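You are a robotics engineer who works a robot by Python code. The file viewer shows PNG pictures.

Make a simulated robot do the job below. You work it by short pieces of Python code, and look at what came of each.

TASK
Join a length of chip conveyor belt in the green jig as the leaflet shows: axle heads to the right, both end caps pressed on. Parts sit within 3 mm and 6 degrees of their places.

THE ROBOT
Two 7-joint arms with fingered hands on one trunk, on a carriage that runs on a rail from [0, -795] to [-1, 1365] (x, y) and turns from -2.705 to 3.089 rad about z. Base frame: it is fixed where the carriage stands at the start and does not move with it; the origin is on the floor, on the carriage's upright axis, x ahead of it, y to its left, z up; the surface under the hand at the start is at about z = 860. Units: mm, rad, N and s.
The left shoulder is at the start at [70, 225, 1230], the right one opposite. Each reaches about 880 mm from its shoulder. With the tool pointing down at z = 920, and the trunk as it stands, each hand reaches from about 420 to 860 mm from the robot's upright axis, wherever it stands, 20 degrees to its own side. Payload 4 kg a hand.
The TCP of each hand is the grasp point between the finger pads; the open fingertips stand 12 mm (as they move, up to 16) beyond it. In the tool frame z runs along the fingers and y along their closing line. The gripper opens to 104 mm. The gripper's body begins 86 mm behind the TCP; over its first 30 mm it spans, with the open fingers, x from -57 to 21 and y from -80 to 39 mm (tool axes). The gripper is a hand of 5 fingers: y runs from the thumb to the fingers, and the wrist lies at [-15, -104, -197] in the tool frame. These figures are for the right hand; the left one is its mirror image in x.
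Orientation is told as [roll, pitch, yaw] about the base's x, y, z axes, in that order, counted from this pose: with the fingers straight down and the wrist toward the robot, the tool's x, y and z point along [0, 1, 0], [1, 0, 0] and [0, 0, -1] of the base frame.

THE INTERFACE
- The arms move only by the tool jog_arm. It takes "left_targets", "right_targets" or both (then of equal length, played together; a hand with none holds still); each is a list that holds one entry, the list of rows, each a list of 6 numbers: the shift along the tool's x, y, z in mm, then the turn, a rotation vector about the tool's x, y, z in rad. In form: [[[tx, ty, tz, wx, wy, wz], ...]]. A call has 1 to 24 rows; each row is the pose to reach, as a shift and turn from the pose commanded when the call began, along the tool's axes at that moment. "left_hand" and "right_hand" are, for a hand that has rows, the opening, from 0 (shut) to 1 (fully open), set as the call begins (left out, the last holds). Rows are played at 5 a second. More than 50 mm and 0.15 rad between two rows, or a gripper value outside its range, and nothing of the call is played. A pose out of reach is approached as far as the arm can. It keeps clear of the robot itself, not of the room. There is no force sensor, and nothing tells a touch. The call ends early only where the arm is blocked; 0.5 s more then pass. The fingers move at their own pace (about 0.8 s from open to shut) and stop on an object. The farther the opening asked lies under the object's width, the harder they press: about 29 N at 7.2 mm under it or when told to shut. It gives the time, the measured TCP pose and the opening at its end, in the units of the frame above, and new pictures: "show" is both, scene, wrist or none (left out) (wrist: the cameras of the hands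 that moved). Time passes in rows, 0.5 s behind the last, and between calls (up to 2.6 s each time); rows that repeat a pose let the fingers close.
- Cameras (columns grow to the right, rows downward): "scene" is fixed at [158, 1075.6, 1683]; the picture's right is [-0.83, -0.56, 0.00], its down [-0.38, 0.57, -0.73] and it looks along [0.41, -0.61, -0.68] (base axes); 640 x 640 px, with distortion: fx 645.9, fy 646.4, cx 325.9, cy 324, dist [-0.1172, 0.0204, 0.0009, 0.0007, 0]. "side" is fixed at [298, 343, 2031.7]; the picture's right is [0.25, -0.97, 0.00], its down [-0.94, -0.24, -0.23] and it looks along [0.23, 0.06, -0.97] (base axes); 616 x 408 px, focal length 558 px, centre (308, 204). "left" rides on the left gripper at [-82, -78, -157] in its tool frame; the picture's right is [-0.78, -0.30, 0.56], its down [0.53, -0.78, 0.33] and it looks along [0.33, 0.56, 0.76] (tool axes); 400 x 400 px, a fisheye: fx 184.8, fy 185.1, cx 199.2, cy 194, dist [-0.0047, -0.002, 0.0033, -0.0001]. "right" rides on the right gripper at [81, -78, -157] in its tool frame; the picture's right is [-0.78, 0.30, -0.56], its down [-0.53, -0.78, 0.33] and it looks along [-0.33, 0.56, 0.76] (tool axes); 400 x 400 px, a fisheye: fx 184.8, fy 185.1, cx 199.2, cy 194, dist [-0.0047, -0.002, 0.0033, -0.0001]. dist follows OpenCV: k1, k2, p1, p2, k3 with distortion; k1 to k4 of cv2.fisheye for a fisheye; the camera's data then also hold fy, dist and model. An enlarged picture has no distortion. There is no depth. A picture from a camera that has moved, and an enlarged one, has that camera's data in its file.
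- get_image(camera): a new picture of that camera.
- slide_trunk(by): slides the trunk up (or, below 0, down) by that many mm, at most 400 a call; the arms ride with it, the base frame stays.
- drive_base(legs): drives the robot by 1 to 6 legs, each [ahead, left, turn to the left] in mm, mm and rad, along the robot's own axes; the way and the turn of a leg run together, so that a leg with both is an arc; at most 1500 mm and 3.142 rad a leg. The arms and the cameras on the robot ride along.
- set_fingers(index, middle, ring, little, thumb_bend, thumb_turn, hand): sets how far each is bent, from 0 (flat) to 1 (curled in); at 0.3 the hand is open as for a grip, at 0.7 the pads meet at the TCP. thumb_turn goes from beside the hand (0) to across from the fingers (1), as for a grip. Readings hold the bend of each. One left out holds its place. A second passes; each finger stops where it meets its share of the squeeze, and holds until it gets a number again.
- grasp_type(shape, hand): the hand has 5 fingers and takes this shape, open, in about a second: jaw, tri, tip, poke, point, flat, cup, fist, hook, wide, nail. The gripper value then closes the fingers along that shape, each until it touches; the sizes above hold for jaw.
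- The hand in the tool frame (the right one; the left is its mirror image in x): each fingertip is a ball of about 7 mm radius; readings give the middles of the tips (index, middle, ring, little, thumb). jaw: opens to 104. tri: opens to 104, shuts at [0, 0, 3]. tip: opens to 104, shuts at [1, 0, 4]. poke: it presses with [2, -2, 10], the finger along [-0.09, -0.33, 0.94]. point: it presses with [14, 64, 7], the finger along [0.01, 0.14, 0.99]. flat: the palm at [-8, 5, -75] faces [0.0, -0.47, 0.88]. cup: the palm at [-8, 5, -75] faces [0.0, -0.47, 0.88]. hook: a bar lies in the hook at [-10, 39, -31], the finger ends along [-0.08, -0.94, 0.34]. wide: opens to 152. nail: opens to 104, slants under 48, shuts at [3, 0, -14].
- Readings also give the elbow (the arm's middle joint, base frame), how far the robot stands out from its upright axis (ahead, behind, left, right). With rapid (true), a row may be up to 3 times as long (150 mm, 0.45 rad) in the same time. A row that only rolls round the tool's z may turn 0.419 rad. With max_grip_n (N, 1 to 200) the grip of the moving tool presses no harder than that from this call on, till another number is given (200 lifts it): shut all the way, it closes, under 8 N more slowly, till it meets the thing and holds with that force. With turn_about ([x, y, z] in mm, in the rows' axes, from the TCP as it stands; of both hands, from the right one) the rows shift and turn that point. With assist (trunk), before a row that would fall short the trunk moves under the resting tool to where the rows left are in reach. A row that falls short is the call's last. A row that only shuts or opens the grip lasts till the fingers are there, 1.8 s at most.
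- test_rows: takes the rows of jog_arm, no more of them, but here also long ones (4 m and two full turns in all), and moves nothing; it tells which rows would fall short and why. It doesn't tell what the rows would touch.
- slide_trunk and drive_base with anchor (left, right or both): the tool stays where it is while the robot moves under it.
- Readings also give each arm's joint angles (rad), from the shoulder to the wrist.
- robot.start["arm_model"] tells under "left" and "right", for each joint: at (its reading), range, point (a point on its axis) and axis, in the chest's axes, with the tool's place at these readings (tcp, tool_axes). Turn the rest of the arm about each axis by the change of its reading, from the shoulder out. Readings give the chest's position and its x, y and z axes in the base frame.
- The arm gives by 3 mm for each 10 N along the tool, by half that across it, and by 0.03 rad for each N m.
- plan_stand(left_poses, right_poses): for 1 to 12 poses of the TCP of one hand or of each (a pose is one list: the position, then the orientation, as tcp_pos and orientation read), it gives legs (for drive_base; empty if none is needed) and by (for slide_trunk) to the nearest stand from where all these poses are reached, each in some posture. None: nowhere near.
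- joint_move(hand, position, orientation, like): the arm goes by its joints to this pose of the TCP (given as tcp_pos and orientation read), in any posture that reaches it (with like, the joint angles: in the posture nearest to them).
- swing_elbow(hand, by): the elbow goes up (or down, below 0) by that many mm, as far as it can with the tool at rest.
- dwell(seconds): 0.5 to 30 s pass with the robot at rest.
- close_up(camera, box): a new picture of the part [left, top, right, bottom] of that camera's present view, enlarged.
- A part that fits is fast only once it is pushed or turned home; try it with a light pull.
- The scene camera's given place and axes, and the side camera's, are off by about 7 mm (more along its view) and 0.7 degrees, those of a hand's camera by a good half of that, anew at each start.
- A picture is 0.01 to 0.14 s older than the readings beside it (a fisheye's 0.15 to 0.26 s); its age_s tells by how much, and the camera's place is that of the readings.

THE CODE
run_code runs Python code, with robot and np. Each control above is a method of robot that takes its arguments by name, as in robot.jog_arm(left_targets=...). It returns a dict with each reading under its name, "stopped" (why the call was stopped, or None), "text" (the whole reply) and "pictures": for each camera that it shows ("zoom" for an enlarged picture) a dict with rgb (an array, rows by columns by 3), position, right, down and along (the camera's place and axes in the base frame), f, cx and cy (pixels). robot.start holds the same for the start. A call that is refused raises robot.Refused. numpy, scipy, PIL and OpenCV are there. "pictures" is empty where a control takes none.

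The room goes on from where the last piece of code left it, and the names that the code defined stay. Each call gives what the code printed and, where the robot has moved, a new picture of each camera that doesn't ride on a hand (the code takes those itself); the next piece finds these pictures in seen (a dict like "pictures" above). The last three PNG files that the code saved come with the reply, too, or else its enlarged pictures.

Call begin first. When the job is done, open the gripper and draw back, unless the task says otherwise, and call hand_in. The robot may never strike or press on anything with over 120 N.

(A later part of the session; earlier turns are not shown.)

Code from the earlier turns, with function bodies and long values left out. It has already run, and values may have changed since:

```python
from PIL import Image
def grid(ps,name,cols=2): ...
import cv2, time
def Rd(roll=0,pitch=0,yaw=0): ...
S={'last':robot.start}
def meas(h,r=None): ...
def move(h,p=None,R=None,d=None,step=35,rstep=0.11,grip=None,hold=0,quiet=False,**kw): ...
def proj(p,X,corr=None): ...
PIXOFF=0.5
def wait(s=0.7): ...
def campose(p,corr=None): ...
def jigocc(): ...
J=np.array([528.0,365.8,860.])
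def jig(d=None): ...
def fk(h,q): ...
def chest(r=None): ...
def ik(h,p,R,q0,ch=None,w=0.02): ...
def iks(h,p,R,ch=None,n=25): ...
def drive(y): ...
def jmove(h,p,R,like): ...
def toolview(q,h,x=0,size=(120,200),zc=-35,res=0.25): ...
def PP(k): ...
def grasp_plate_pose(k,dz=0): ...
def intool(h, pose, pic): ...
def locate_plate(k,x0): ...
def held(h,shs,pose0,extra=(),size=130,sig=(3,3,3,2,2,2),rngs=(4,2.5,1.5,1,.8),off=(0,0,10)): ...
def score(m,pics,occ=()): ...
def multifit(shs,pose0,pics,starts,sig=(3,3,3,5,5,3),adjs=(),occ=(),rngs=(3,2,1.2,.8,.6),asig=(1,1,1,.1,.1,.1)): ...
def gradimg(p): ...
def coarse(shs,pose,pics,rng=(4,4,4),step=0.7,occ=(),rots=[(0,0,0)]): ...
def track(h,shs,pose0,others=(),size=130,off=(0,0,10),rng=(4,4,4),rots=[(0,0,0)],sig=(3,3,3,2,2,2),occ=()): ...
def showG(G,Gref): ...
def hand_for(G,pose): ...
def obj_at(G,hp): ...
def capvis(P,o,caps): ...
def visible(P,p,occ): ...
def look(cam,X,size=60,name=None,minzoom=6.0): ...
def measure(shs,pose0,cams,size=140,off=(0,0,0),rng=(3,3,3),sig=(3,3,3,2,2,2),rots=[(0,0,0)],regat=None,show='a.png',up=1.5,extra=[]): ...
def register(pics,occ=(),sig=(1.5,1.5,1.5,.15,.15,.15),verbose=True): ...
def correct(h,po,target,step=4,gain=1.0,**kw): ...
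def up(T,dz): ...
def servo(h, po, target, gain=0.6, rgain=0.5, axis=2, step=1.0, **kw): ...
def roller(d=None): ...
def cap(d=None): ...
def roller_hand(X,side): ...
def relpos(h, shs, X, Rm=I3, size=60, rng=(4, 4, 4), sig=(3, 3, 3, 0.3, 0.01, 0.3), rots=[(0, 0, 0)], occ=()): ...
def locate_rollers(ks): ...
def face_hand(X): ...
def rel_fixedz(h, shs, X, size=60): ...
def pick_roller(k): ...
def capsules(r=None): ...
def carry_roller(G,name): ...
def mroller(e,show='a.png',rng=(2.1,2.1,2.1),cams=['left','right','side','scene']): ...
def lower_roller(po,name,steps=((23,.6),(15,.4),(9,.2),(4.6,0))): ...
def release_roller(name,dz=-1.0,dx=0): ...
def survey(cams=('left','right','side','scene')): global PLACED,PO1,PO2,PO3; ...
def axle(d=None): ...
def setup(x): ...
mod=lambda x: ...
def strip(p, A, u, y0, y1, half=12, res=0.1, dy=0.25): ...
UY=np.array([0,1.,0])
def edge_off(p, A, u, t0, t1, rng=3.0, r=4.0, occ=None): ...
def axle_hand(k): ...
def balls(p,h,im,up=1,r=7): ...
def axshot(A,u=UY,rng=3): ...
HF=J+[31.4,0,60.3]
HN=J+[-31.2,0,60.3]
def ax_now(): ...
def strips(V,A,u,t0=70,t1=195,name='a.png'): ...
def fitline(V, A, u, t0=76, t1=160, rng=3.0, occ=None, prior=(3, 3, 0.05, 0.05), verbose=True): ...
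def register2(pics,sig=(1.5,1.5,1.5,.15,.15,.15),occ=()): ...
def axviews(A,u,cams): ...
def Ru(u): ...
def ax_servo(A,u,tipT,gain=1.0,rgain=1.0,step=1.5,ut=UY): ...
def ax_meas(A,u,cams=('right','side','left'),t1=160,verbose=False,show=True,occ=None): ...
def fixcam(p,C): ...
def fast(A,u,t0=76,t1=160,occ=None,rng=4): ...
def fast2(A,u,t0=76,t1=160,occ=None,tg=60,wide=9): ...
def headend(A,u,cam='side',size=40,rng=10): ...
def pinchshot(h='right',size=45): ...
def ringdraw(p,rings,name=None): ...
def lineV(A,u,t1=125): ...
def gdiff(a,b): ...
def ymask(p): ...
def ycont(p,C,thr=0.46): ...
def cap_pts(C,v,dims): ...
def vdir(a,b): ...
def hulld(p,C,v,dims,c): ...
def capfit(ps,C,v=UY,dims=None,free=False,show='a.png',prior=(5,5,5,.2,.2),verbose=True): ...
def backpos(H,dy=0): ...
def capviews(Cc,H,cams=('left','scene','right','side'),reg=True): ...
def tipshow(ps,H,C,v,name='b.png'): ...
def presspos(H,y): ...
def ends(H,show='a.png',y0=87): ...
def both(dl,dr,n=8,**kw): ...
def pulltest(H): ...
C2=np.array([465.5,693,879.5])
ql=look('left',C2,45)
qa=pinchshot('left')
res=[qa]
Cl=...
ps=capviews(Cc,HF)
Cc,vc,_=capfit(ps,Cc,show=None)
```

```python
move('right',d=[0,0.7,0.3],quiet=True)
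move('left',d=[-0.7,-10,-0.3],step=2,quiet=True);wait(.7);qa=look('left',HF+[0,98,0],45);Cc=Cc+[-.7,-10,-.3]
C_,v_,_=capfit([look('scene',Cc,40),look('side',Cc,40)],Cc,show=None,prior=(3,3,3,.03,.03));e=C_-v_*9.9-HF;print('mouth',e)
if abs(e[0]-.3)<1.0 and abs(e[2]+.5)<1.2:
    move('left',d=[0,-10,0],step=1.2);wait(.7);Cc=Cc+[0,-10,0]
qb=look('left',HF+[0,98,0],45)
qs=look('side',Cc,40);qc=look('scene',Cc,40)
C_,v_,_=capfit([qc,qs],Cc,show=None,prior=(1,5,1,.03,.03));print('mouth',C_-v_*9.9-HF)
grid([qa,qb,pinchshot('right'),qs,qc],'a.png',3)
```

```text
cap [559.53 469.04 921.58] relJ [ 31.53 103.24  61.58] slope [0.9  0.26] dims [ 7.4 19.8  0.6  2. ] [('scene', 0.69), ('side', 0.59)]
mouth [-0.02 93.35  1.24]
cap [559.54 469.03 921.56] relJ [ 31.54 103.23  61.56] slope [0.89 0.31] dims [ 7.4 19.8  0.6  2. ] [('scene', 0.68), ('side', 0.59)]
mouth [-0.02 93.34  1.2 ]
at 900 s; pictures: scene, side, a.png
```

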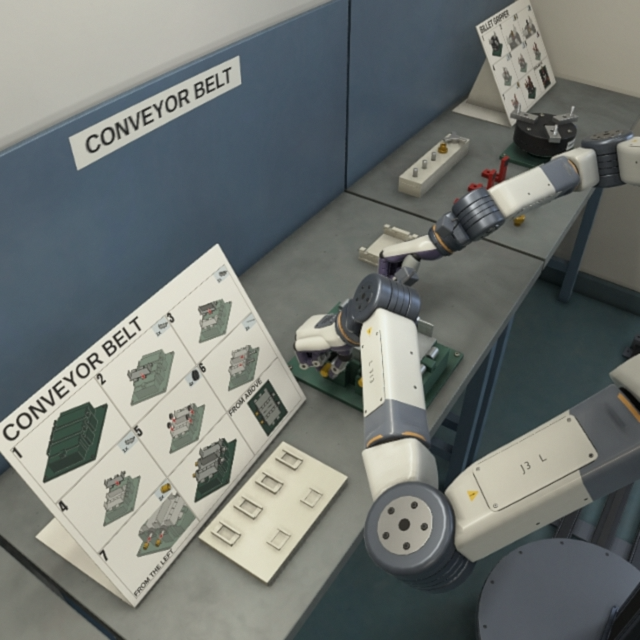

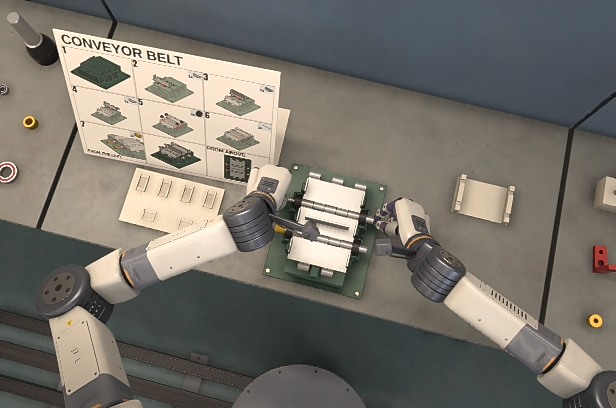

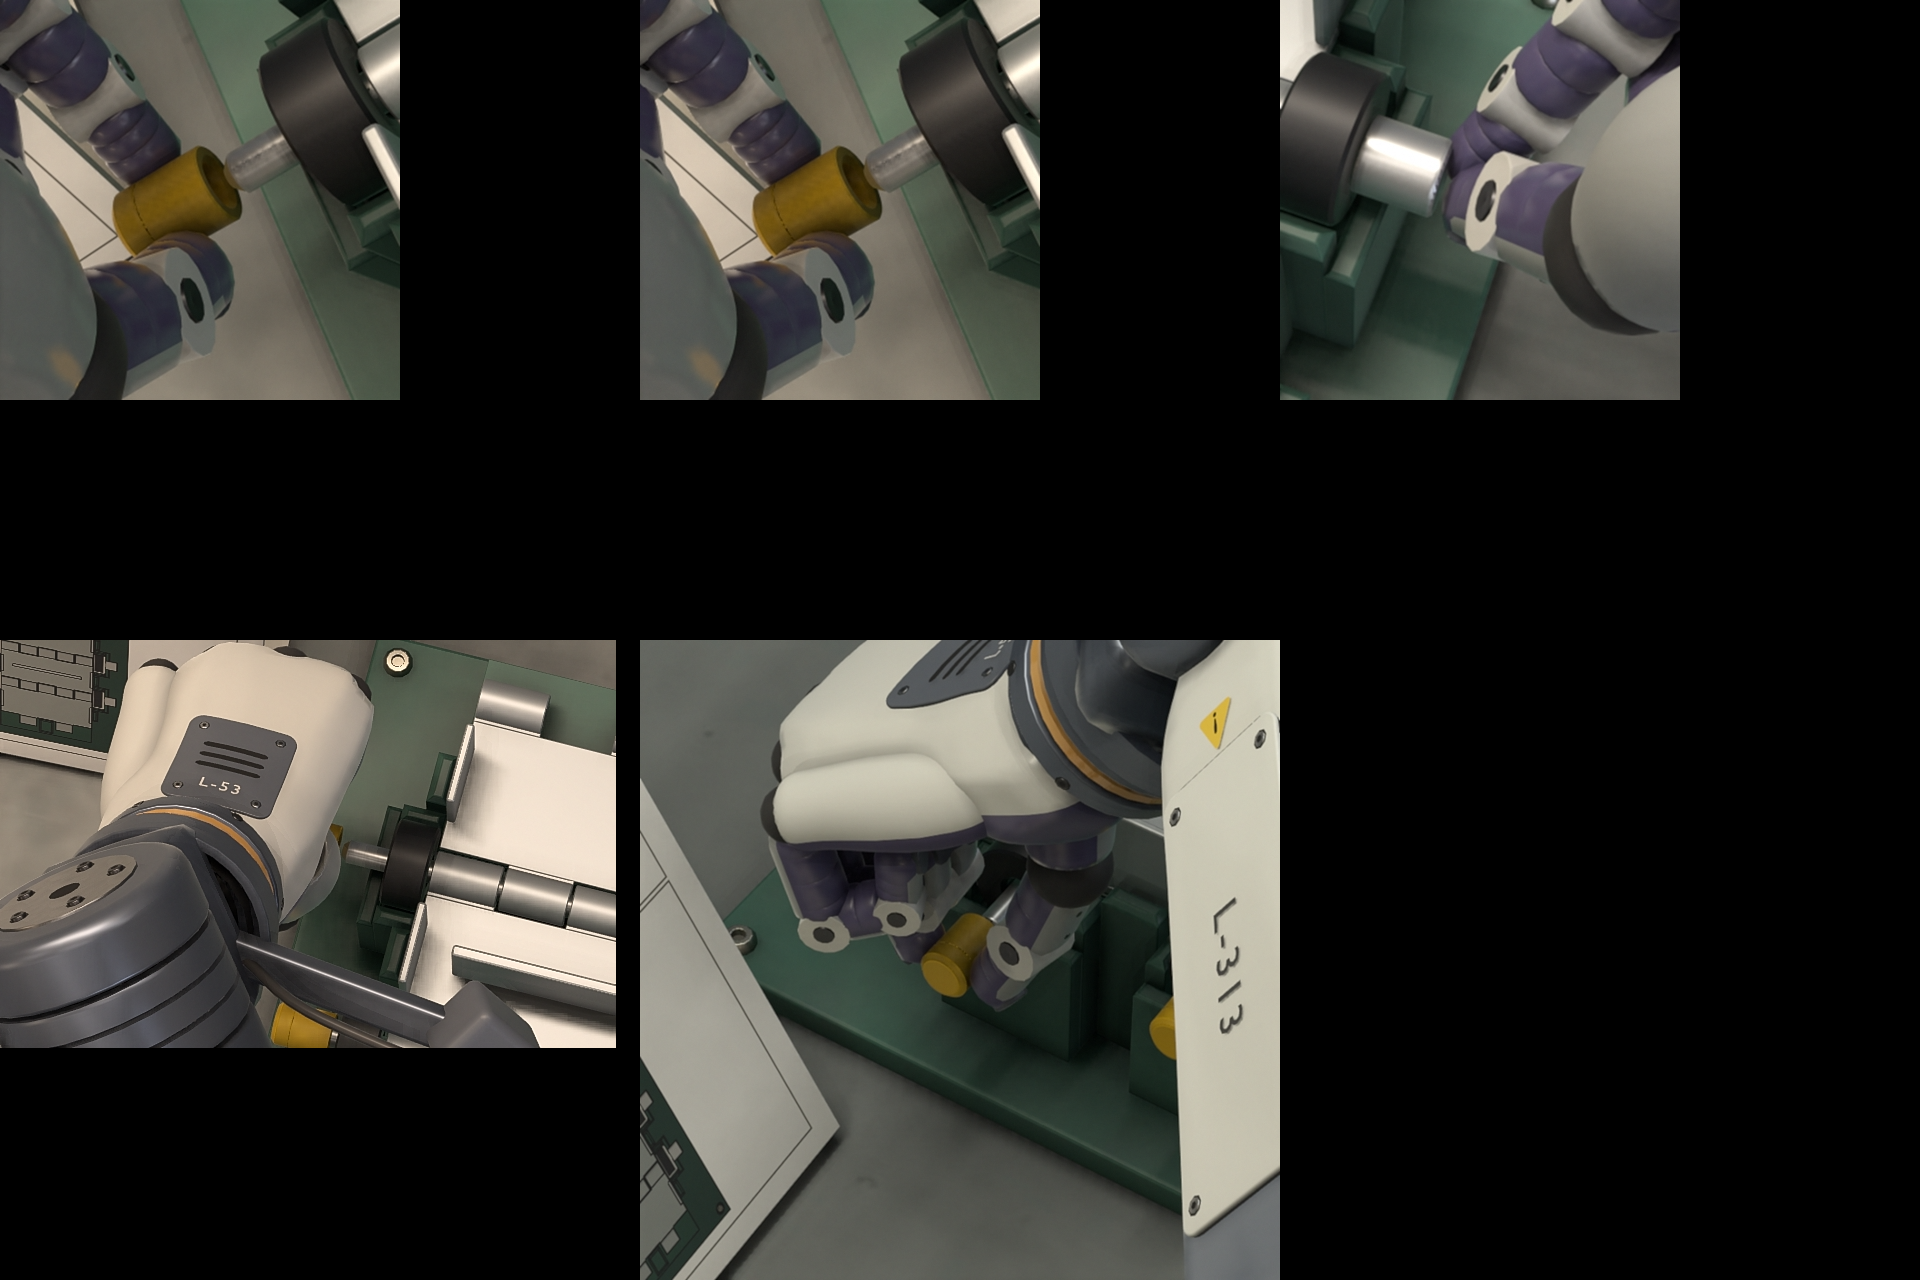

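```python
qp0=pinchshot('left')
move('left',d=[0.2,-1,-0.6],quiet=True)
move('left',d=[0,-9,0],step=1.2);wait(.7);Cc=Cc+[0,-10,0]
qp1=pinchshot('left')
qs=look('side',Cc,40);qc=look('scene',Cc,40)
C_,v_,_=capfit([qc,qs],Cc,show=None,prior=(1,5,1,.03,.03));e=C_-v_*9.9-HF;print('mouth',e)
if e[1]<85:
    move('left',d=[0,-5,0],step=.8);wait(.7);Cc=Cc+[0,-5,0]
qp2=pinchshot('left');qs=look('side',Cc,40);qc=look('scene',Cc,40)
C_,v_,_=capfit([qc,qs],Cc,show=None,prior=(1,5,1,.03,.03));e=C_-v_*9.9-HF;print('mouth',e)
grid([qp0,qp1,qp2,pinchshot('right')],'a.png',4)
```

```text
left pos [559.5 459.3 923.7] rpy [0.17 0.06 0.11] err [-0.9 -1.2  0.3] [0.17 0.06 0.11] gap 16.0
cap [559.75 459.   920.98] relJ [31.75 93.2  60.98] slope [ 0.97 -0.48] dims [ 7.4 19.8  0.6  2. ] [('scene', 0.61), ('side', 0.54)]
mouth [ 0.18 83.3   0.77]
left pos [559.8 455.6 923.4] rpy [0.06 0.06 0.11] err [-0.6  0.1  0. ] [0.06 0.06 0.11] gap 16.0
cap [547.87 475.91 945.05] relJ [ 19.87 110.11  85.05] slope [-4.07  0.41] dims [ 7.4 19.8  0.6  2. ] [('scene', 0.1), ('side', 0.08)]
mouth [-10.83 100.23  24.68]
at 905 s; pictures: scene, side, a.png
```

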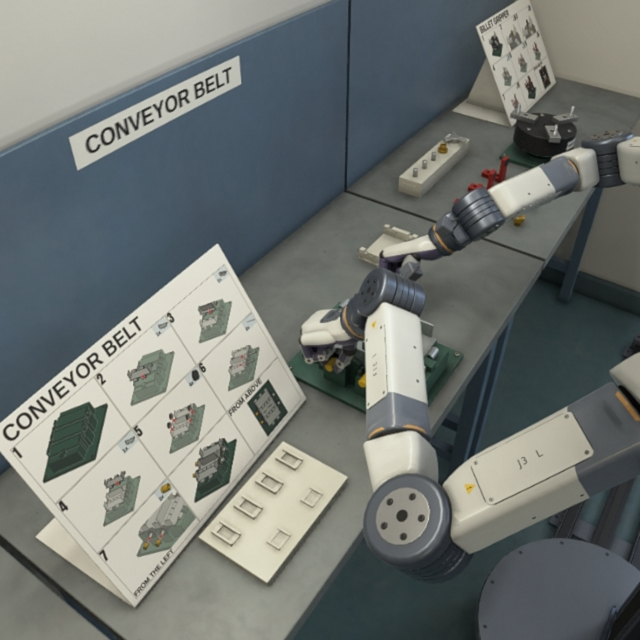

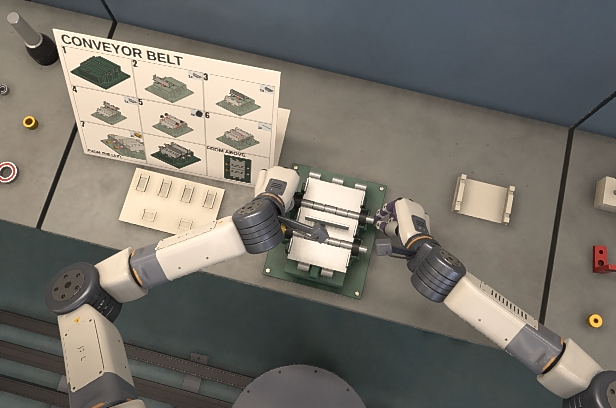

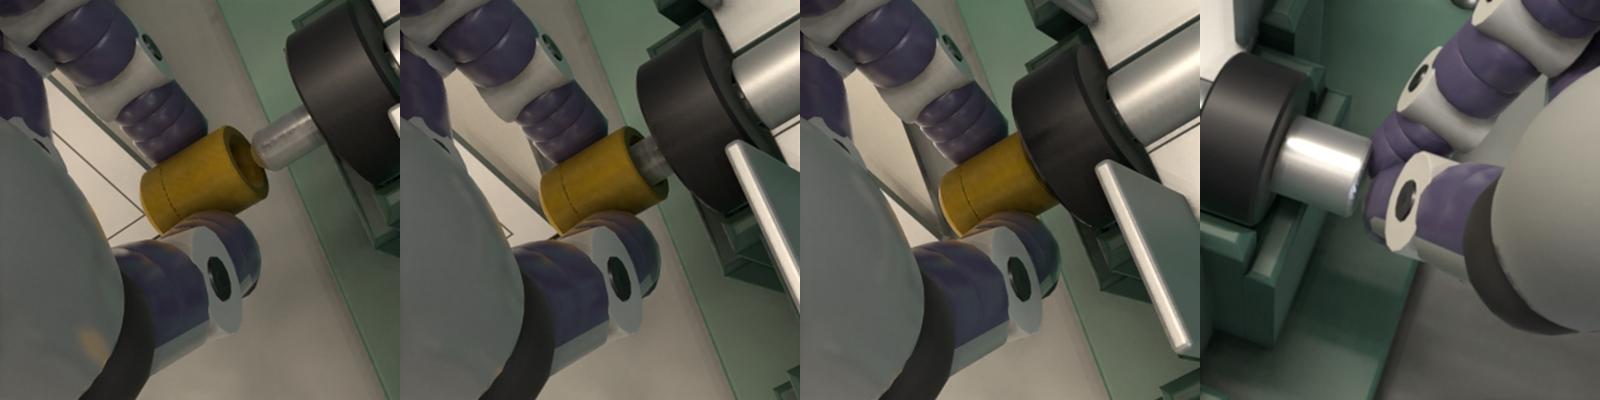

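```python
move('left',grip=0.2,hold=4,quiet=True)
move('left',d=[0,26,0],step=5,quiet=True)
move('left',grip=0.0,hold=6,quiet=True,max_grip_n=20)
print(S['last']['left_fingertips'])
RLp=Rd(-21,0,0)
move('left',presspos(HF,114),RLp,rstep=.08,quiet=True);move('left',presspos(HF,107),step=3);wait(.7)
m,sh,ims=ends(HF)
```

```text
[[-2.7, 3.8, 4.4], [9.1, -1.9, -57.4], [25.1, -5.1, -64.7], [37.2, -6.4, -70.8], [2.3, -4.1, 1.7]]
left pos [560.2 476.8 923.1] rpy [-21.03   0.     0.17] err [-0.7   2.21 -1.18] [-0.03 -0.    0.17] gap 0.0
mouth [ 0.32 78.74] slope 0.0 shoulder -73.80 span 152.54 | dy L 0.4 R -0.1 [-2.7  2.3] [ 1.7 -1.7]
at 915 s; pictures: scene, side, a.png
```

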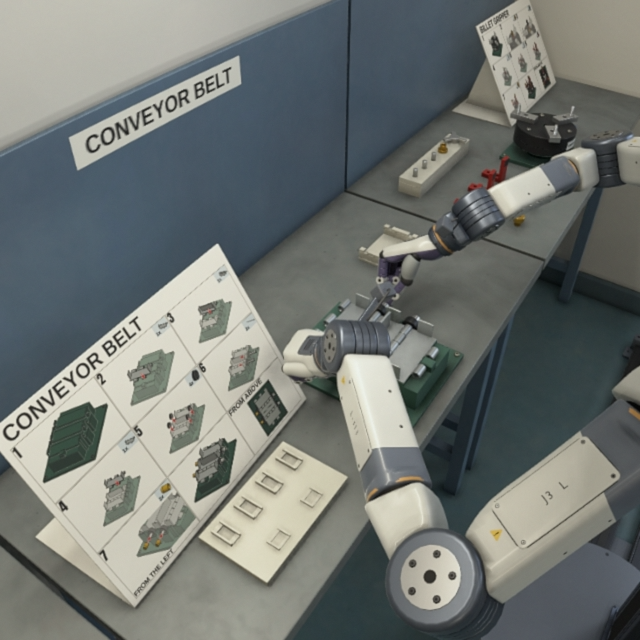

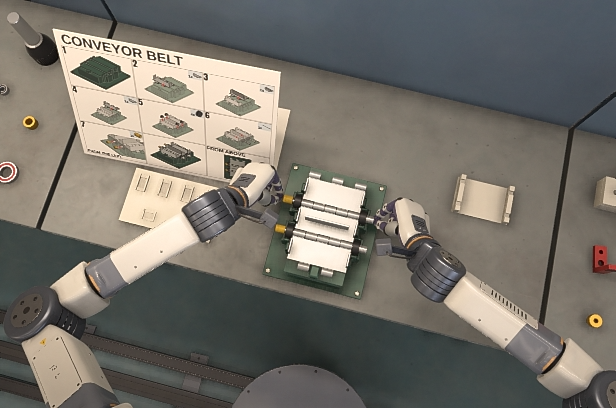

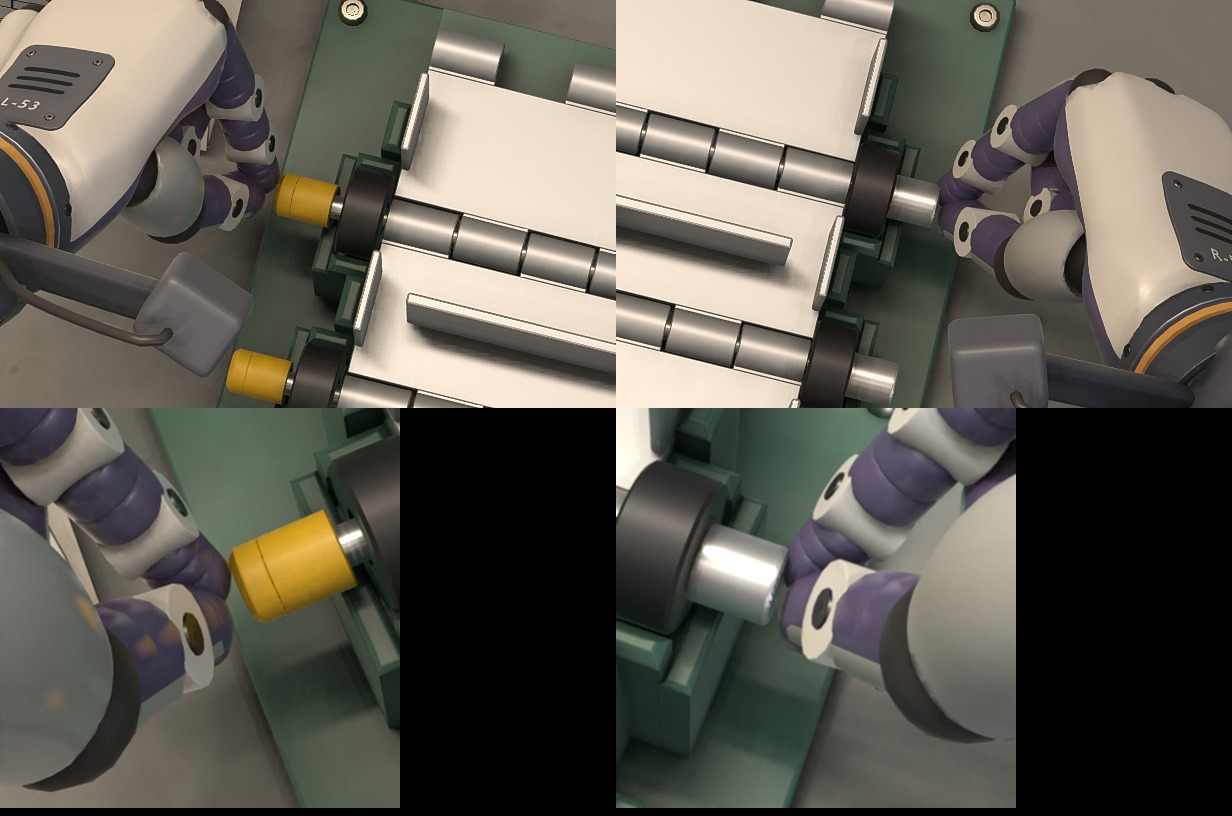

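```python
yr=1.0;PX=np.array([-1.3,0,0])
for yl in (105,103,101.5,100,98.5,97.2,96):
    move('left',presspos(HF,yl)+PX,step=0.8,quiet=True);wait(.6);print(yl,yr,end=' ');m,sh,ims=ends(HF,None)
    if sh<-74.2:
        yr+=1.3;move('right',d=[0,1.3,0],step=.6,quiet=True);wait(.6);print(yl,yr,end=' ');m,sh,ims=ends(HF,None)
grid(ims,'a.png',2)
```

```text
105 1.0 mouth [ 0.32 78.05] slope -0.9 shoulder -73.80 span 151.85 | dy L 0.3 R -0.1 [-2.7  2.3] [ 1.7 -1.7]
103 1.0 mouth [-0.13 77.79] slope 0.7 shoulder -73.80 span 151.59 | dy L 1.4 R -0.0 [-2.7  2.3] [ 1.7 -1.7]
101.5 1.0 mouth [ 0.14 78.16] slope -0.3 shoulder -73.90 span 152.06 | dy L 2.9 R -0.0 [-2.7  2.3] [ 1.7 -1.7]
100 1.0 mouth [-0.11 77.67] slope -0.2 shoulder -74.40 span 152.07 | dy L 3.3 R -1.0 [-2.7  2.3] [ 1.7 -1.7]
100 2.3 mouth [-0.03 78.03] slope -0.4 shoulder -74.10 span 152.13 | dy L 3.5 R -0.6 [-2.7  2.3] [ 1.7 -1.7]
98.5 2.3 mouth [ 0.24 77.68] slope 0.1 shoulder -74.50 span 152.18 | dy L 4.7 R -1.0 [-2.7  2.3] [ 1.7 -1.7]
98.5 3.5999999999999996 mouth [ 0.3  78.17] slope 0.0 shoulder -74.00 span 152.17 | dy L 5.0 R -1.4 [-2.7  2.3] [ 1.7 -1.7]
97.2 3.5999999999999996 mouth [ 0.18 78.21] slope -0.1 shoulder -74.00 span 152.21 | dy L 6.3 R -1.4 [-2.7  2.3] [ 1.7 -1.7]
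96 3.5999999999999996 mouth [ 0.21 78.12] slope 0.0 shoulder -74.10 span 152.22 | dy L 7.3 R -0.8 [-2.7  2.3] [ 1.7 -1.7]
at 927 s; pictures: scene, side, a.png
```

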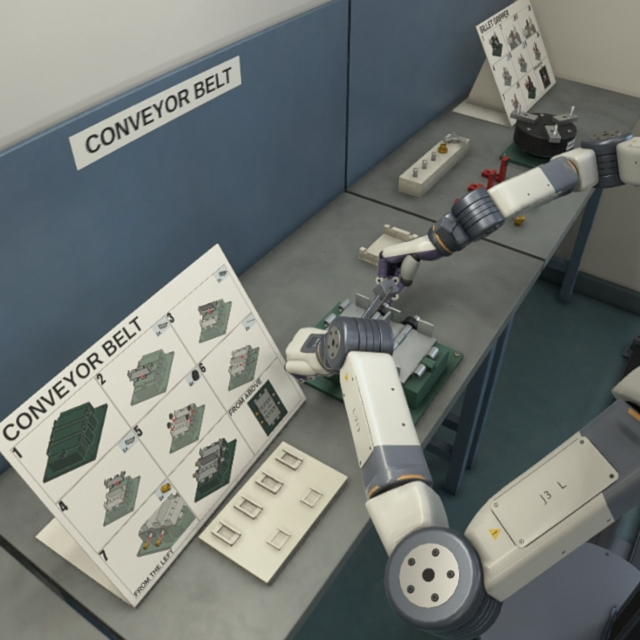

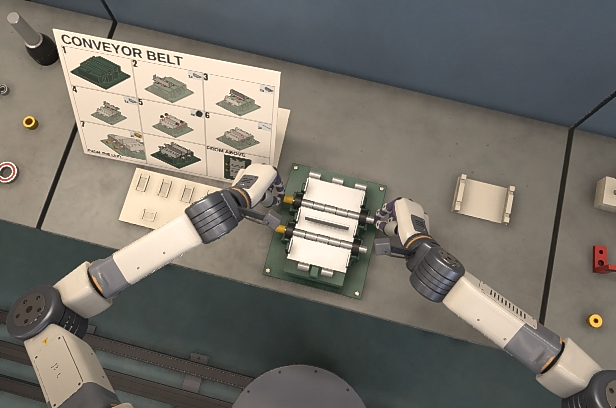

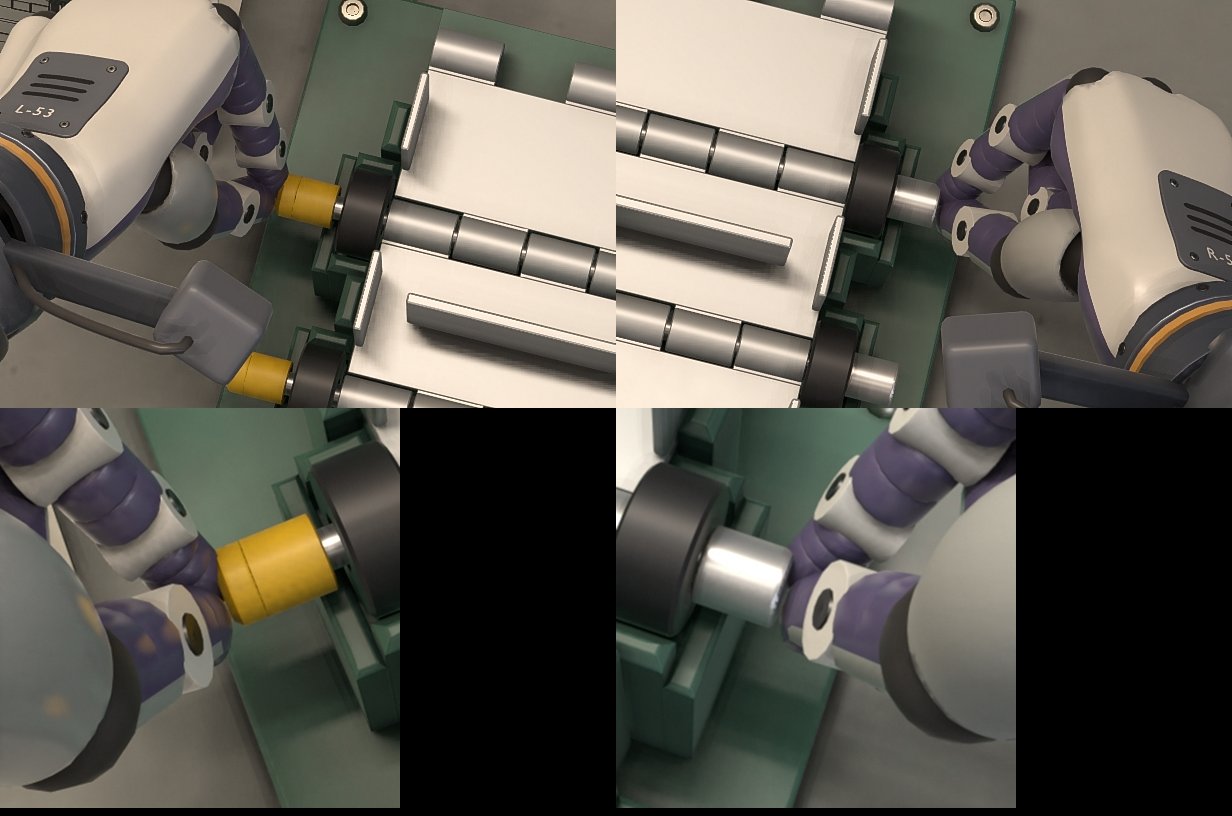

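```python
both([0,-1,0],[0,2.2,0],n=4);wait(.6);ends(HF,None)
both([0,9,0],[0,-5,0],n=9);both([0,8,0],[0,-10,0],n=3);wait(.6);ends(HF,None)
pulltest(HF)
```

```text
mouth [ 0.21 77.38] slope 0.1 shoulder -74.80 span 152.18 | dy L 7.6 R -3.3 [-2.7  2.3] [ 1.7 -1.7]
mouth [ 0.27 78.32] slope 0.0 shoulder -73.90 span 152.22 | dy L -0.6 R 1.2 [-2.7  2.3] [ 1.7 -1.7]
left pos [558.1 456.  924.3] rpy [-21.08   0.06   0.17] err [-1.8   0.57  0.88] [-0.08  0.06  0.17] gap 10.9
mouth [ 0.2  78.11] slope -0.4 shoulder -74.00 span 152.11 | dy L 0.6 R 1.3 [-0.8 -0.1] [ 1.7 -1.7]
mouth [ 0.7  78.27] slope -0.3 shoulder -73.90 span 152.17 | dy L -1.0 R -0.0 [-1.9 -1.2] [ 1.7 -1.7]
10.7
mouth [ 0.02 78.3 ] slope -1.1 shoulder -73.90 span 152.20 | dy L -2.3 R -0.1 [-1.9 -1.1] [ 1.7 -1.7]
12.2
at 944 s; pictures: scene, side, a.png
```

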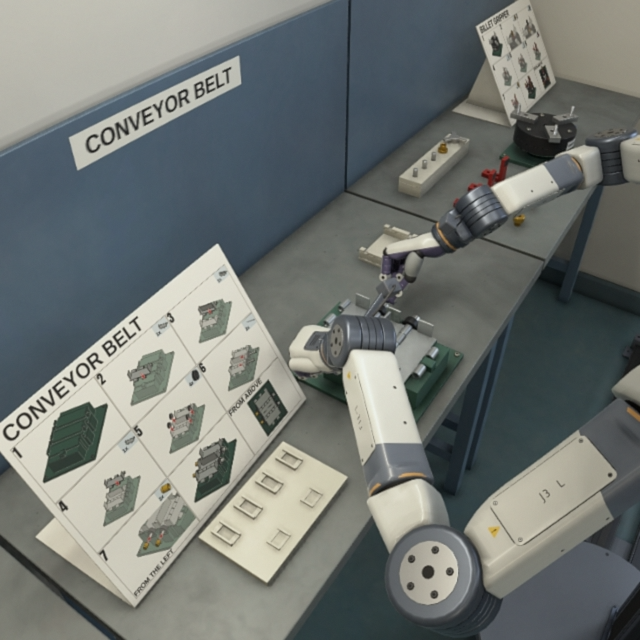

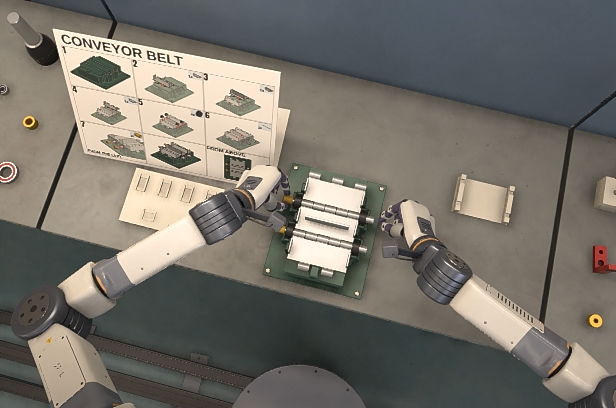

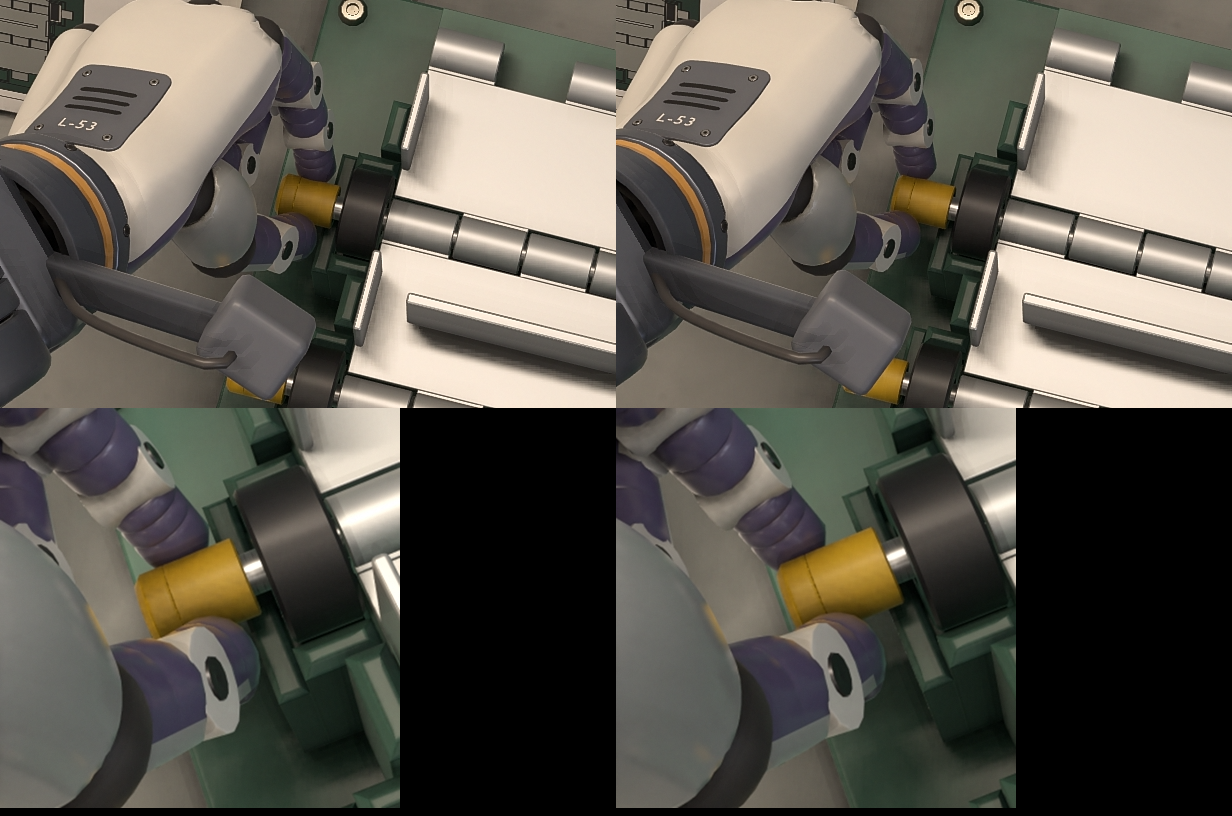

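```python
move('left',grip=0.23,hold=4,quiet=True)
move('left',d=[0,14,0],step=5,quiet=True);move('left',d=[-10,0,50],step=12,quiet=True)
move('right',d=[0,-30,30],step=12,quiet=True);move('right',[540,150,1010],Rd(0,0,0),quiet=True)
move('left',[480,560,1010],Rd(0,-15,0),quiet=True);move('left',[470,660,1000],Rd(0,-15,0));wait(.8)
L=np.array([603,560,915.])
ql=look('left',L,70);qs=look('side',L,70)
grid([cv2.resize(ql['rgb'],(800,800),interpolation=cv2.INTER_CUBIC),cv2.resize(qs['rgb'],None,fx=1.9,fy=1.9,interpolation=cv2.INTER_CUBIC)],'b.png',2)
```

```text
left pos [467.8 660.5 999.2] rpy [ -0.11 -15.01   0.17] err [-2.2  0.5 -0.8] [-0.11 -0.01  0.14] gap 25.1
at 955 s; pictures: scene, side
```

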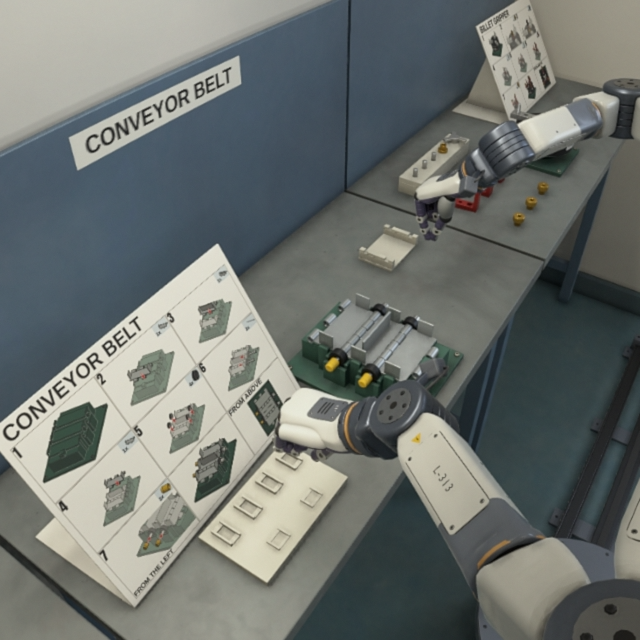

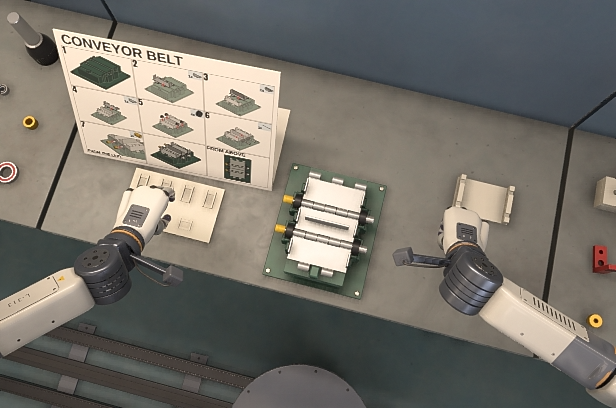

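```python
qj=look('side',J+[0,0,60],130)
grid([cv2.resize(ql['rgb'],(600,600),interpolation=cv2.INTER_CUBIC),qs,qj],'a.png',3)
pics,m=survey(cams=('right','side','scene'))
for H in (HN,HF): ends(H,None)
```

```text
right [ 0.31  0.05 -0.36  0.08  0.01 -0.03  0.35]
[[-62.69  -0.42   0.3 ]
 [  0.37  -0.42   0.16]
 [ 62.97  -0.52  -0.26]
 [ 31.91 -67.42  59.81]
 [-30.81 -67.49  59.72]
 [ 31.81  67.68  60.2 ]
 [-30.99  67.75  59.57]]
mouth [-0.24 78.39] slope 0.0 shoulder -73.90 span 152.29 | dy L 0.5 R 0.1 [-0.5 -0.6] [ 1.7 -1.7]
mouth [ 0.28 78.42] slope -0.0 shoulder -73.90 span 152.32 | dy L 0.5 R 0.1 [-0.5 -0.6] [ 1.7 -1.7]
at 955 s; pictures: a.png
```

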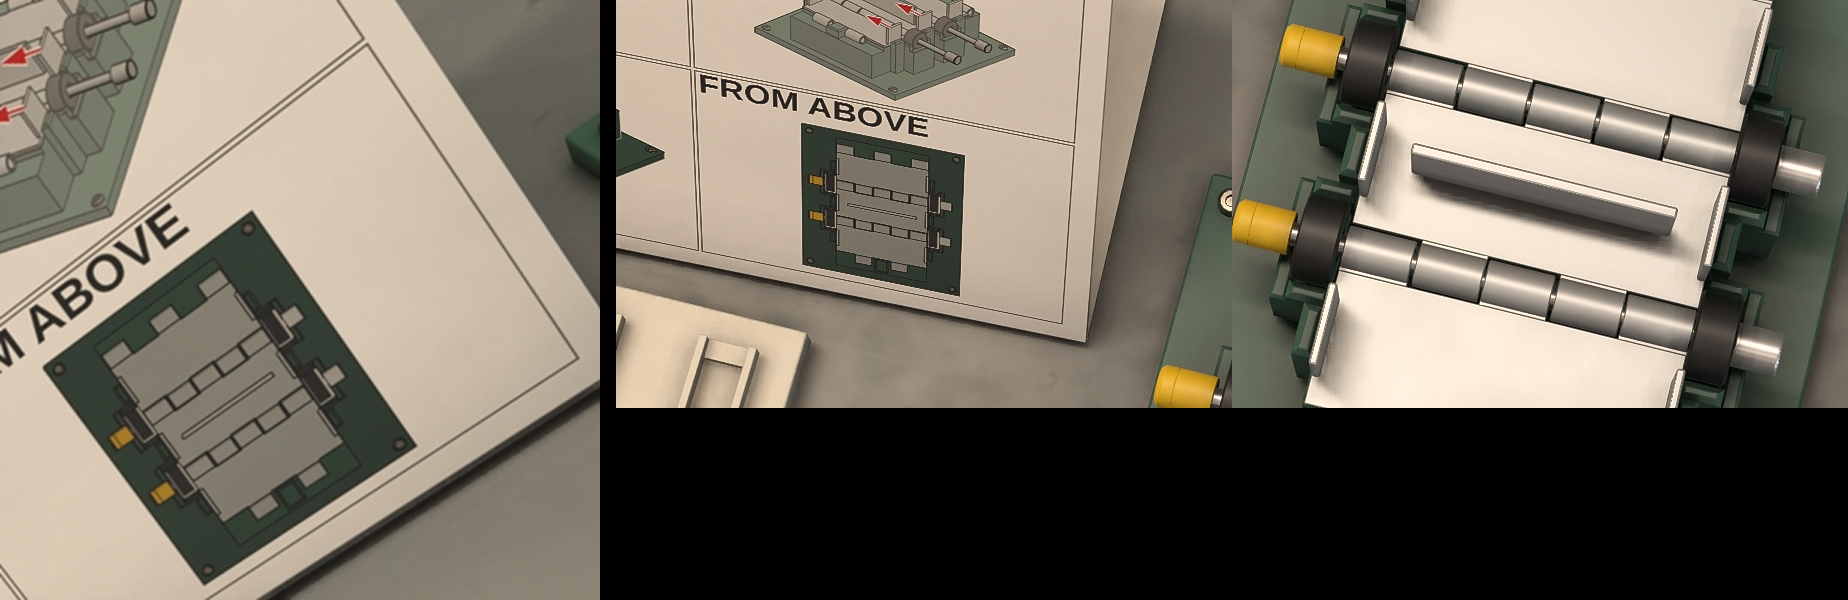

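```python
cs=np.array([[44,367],[252,211],[417,446],[204,585]])/1.5
o,Rc=campose(ql)
c=cs.mean(0)
# zoom on the drawing
def ray(p,uv):
    o,Rc=campose(p);d=Rc@np.array([(uv[0]-p['cx'])/p['f'],(uv[1]-p['cy'])/p['f'],1]);return o,d
o,d=ray(ql,c);X=o+d*((595-o[0])/d[0])
q=look('left',X,36)
Q=np.array([o+ray(ql,u_)[1]*200 for u_ in cs]);uv=proj(q,Q)-PIXOFF
Hm=cv2.getPerspectiveTransform(uv.astype(np.float32),np.float32([[50,50],[1150,50],[1150,1350],[50,1350]]))
im=cv2.warpPerspective(np.clip(np.asarray(q['rgb'])*1.5,0,255).astype(np.uint8),Hm,(1200,1400),flags=cv2.INTER_CUBIC)
im=im[400:1000].copy()
for x in range(0,1200,50): im[:12,x]=(255,0,0);cv2.putText(im,str(x),(x+2,24),0,.4,(255,255,0))
Image.fromarray(im).save('a.png')
```

```text
at 955 s; pictures: a.png
```

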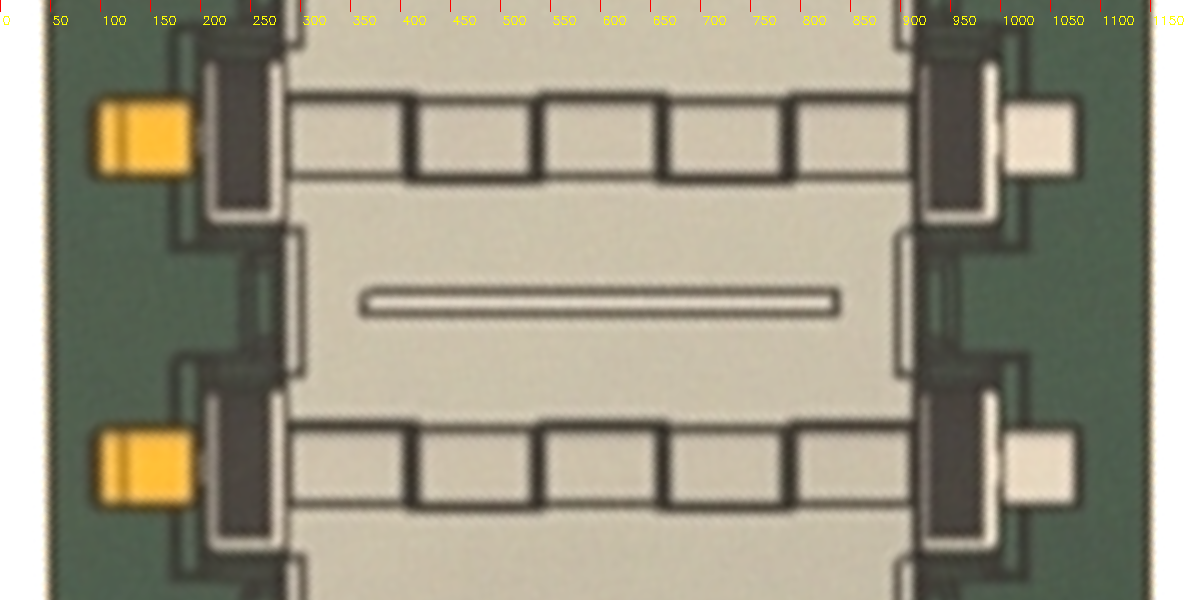

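```python
move('left',[480,560,1000],Rd(0,-10,0),grip=0.0,quiet=True,max_grip_n=20)
RLp=Rd(-21,0,0)
move('left',presspos(HN,118)+[0,0,35],RLp,quiet=True)
for H in (HN,HF):
    move('left',presspos(H,114)+PX,step=10,quiet=True);move('left',presspos(H,107)+PX,step=3,quiet=True);wait(.5)
    for yl in np.arange(106.4,101,-0.6):
        move('left',presspos(H,yl)+PX,quiet=True);wait(.5)
        dt,p=headend(H+[0,-74.4,-0.4],UY,rng=5);print('%.1f %.2f'%(yl,dt-74.4),end=' | ')
        if dt-74.4<-74.75: break
    move('left',presspos(H,114)+PX,step=3,quiet=True);wait(.5);print();ends(H,None)
move('left',d=[-10,5,50],step=12,quiet=True)
move('left',[480,560,1010],Rd(0,-15,0),quiet=True);move('left',[440,700,1030],Rd(0,-10,0))
```

```text
106.4 -73.90 | 105.8 -73.90 | 105.2 -73.90 | 104.6 -73.90 | 104.0 -74.90 | 
mouth [-0.33 77.19] slope 0.2 shoulder -74.90 span 152.09 | dy L 0.4 R 0.1 [-2.2  1.9] [ 1.7 -1.7]
106.4 -73.90 | 105.8 -73.90 | 105.2 -73.90 | 104.6 -73.90 | 104.0 -74.90 | 
mouth [ 0.21 77.25] slope 0.1 shoulder -74.90 span 152.15 | dy L 0.5 R 0.1 [-2.2  1.9] [ 1.7 -1.7]
left pos [ 438.7  700.9 1029. ] rpy [ -0.11 -10.2   -0.  ] err [-1.3  0.9 -1. ] [-0.11 -0.2  -0.02] gap 0.1
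at 981 s; pictures: scene, side, 2142_zoom.png, 2143_zoom.png, 2144_zoom.png
```

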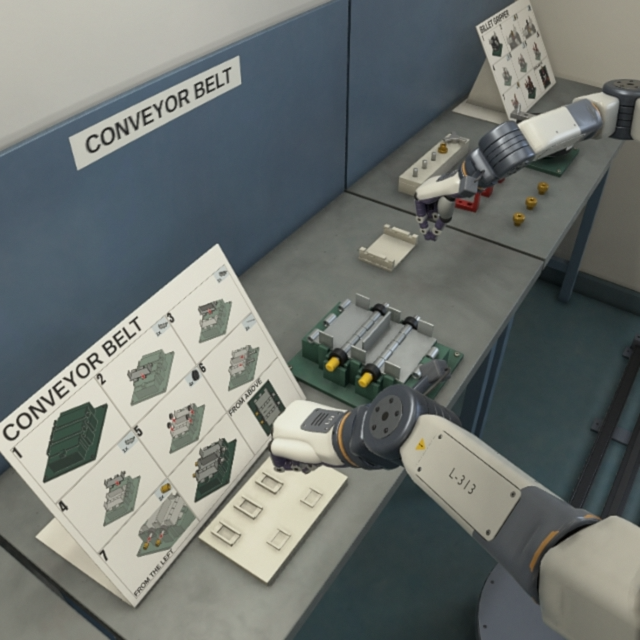

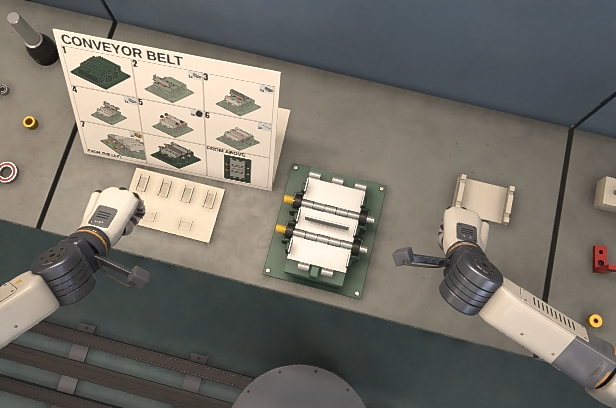

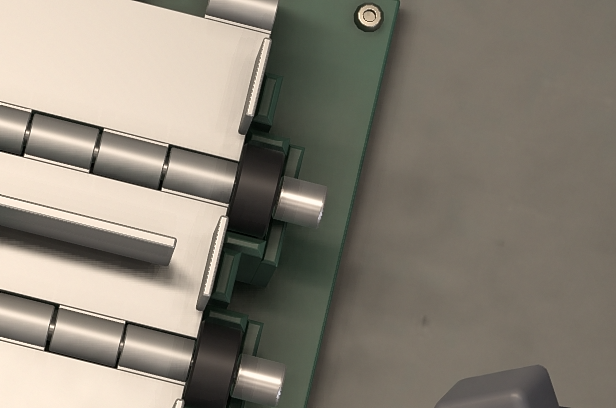

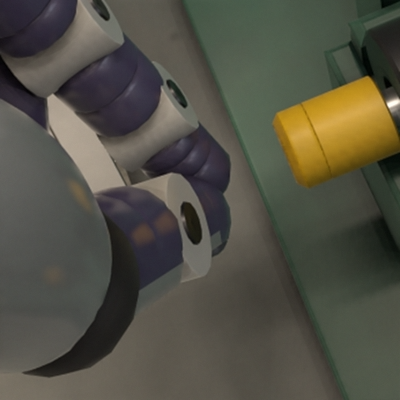

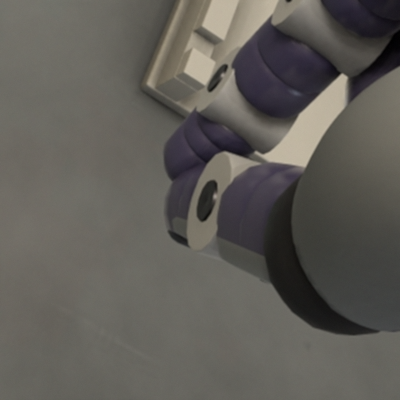

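```python
move('left',[420,740,1050],grip=1.0,hold=3,max_grip_n=200)
move('right',[500,90,1050],grip=1.0,hold=3,max_grip_n=200);wait(2)
pics,m=survey(cams=('side','scene'))
for H in (HN,HF): ends(H,None)
qj=look('side',J+[0,0,60],190);qc=look('scene',J+[0,0,60],150)
grid([qj,qc],'a.png',2)
s0=robot.start['pictures']
n1=robot.get_image(camera='side')['pictures']['side'];n2=robot.get_image(camera='scene')['pictures']['scene']
grid([s0['side'],n1,s0['scene'],n2] if 'side' in s0 else [s0['scene'],n2],'b.png',2)
```

```text
left pos [ 418.8  739.5 1050.3] rpy [ -0.11 -10.2   -0.  ] err [-1.2 -0.5  0.3] [-0.11 -0.2  -0.02] gap 96.9
right pos [ 499.    91.1 1049.1] rpy [-0.    0.23 -0.06] err [-1.   1.1 -0.9] [ 0.    0.23 -0.06] gap 97.8
[[-62.7   -0.42   0.32]
 [  0.4   -0.42   0.25]
 [ 63.02  -0.43  -0.26]
 [ 31.57 -66.82  60.42]
 [-31.09 -66.8   60.42]
 [ 31.95  67.56  60.09]
 [-30.57  67.14  58.85]]
mouth [-0.32 77.25] slope 0.3 shoulder -74.90 span 152.15 | dy L -0.6 R 1.0 [ 0.2 -0.4] [0.4 0.5]
mouth [ 0.22 77.31] slope 0.2 shoulder -74.90 span 152.21 | dy L -0.6 R 1.0 [ 0.2 -0.4] [0.4 0.5]
at 994 s; pictures: scene, side, a.png, b.png
```

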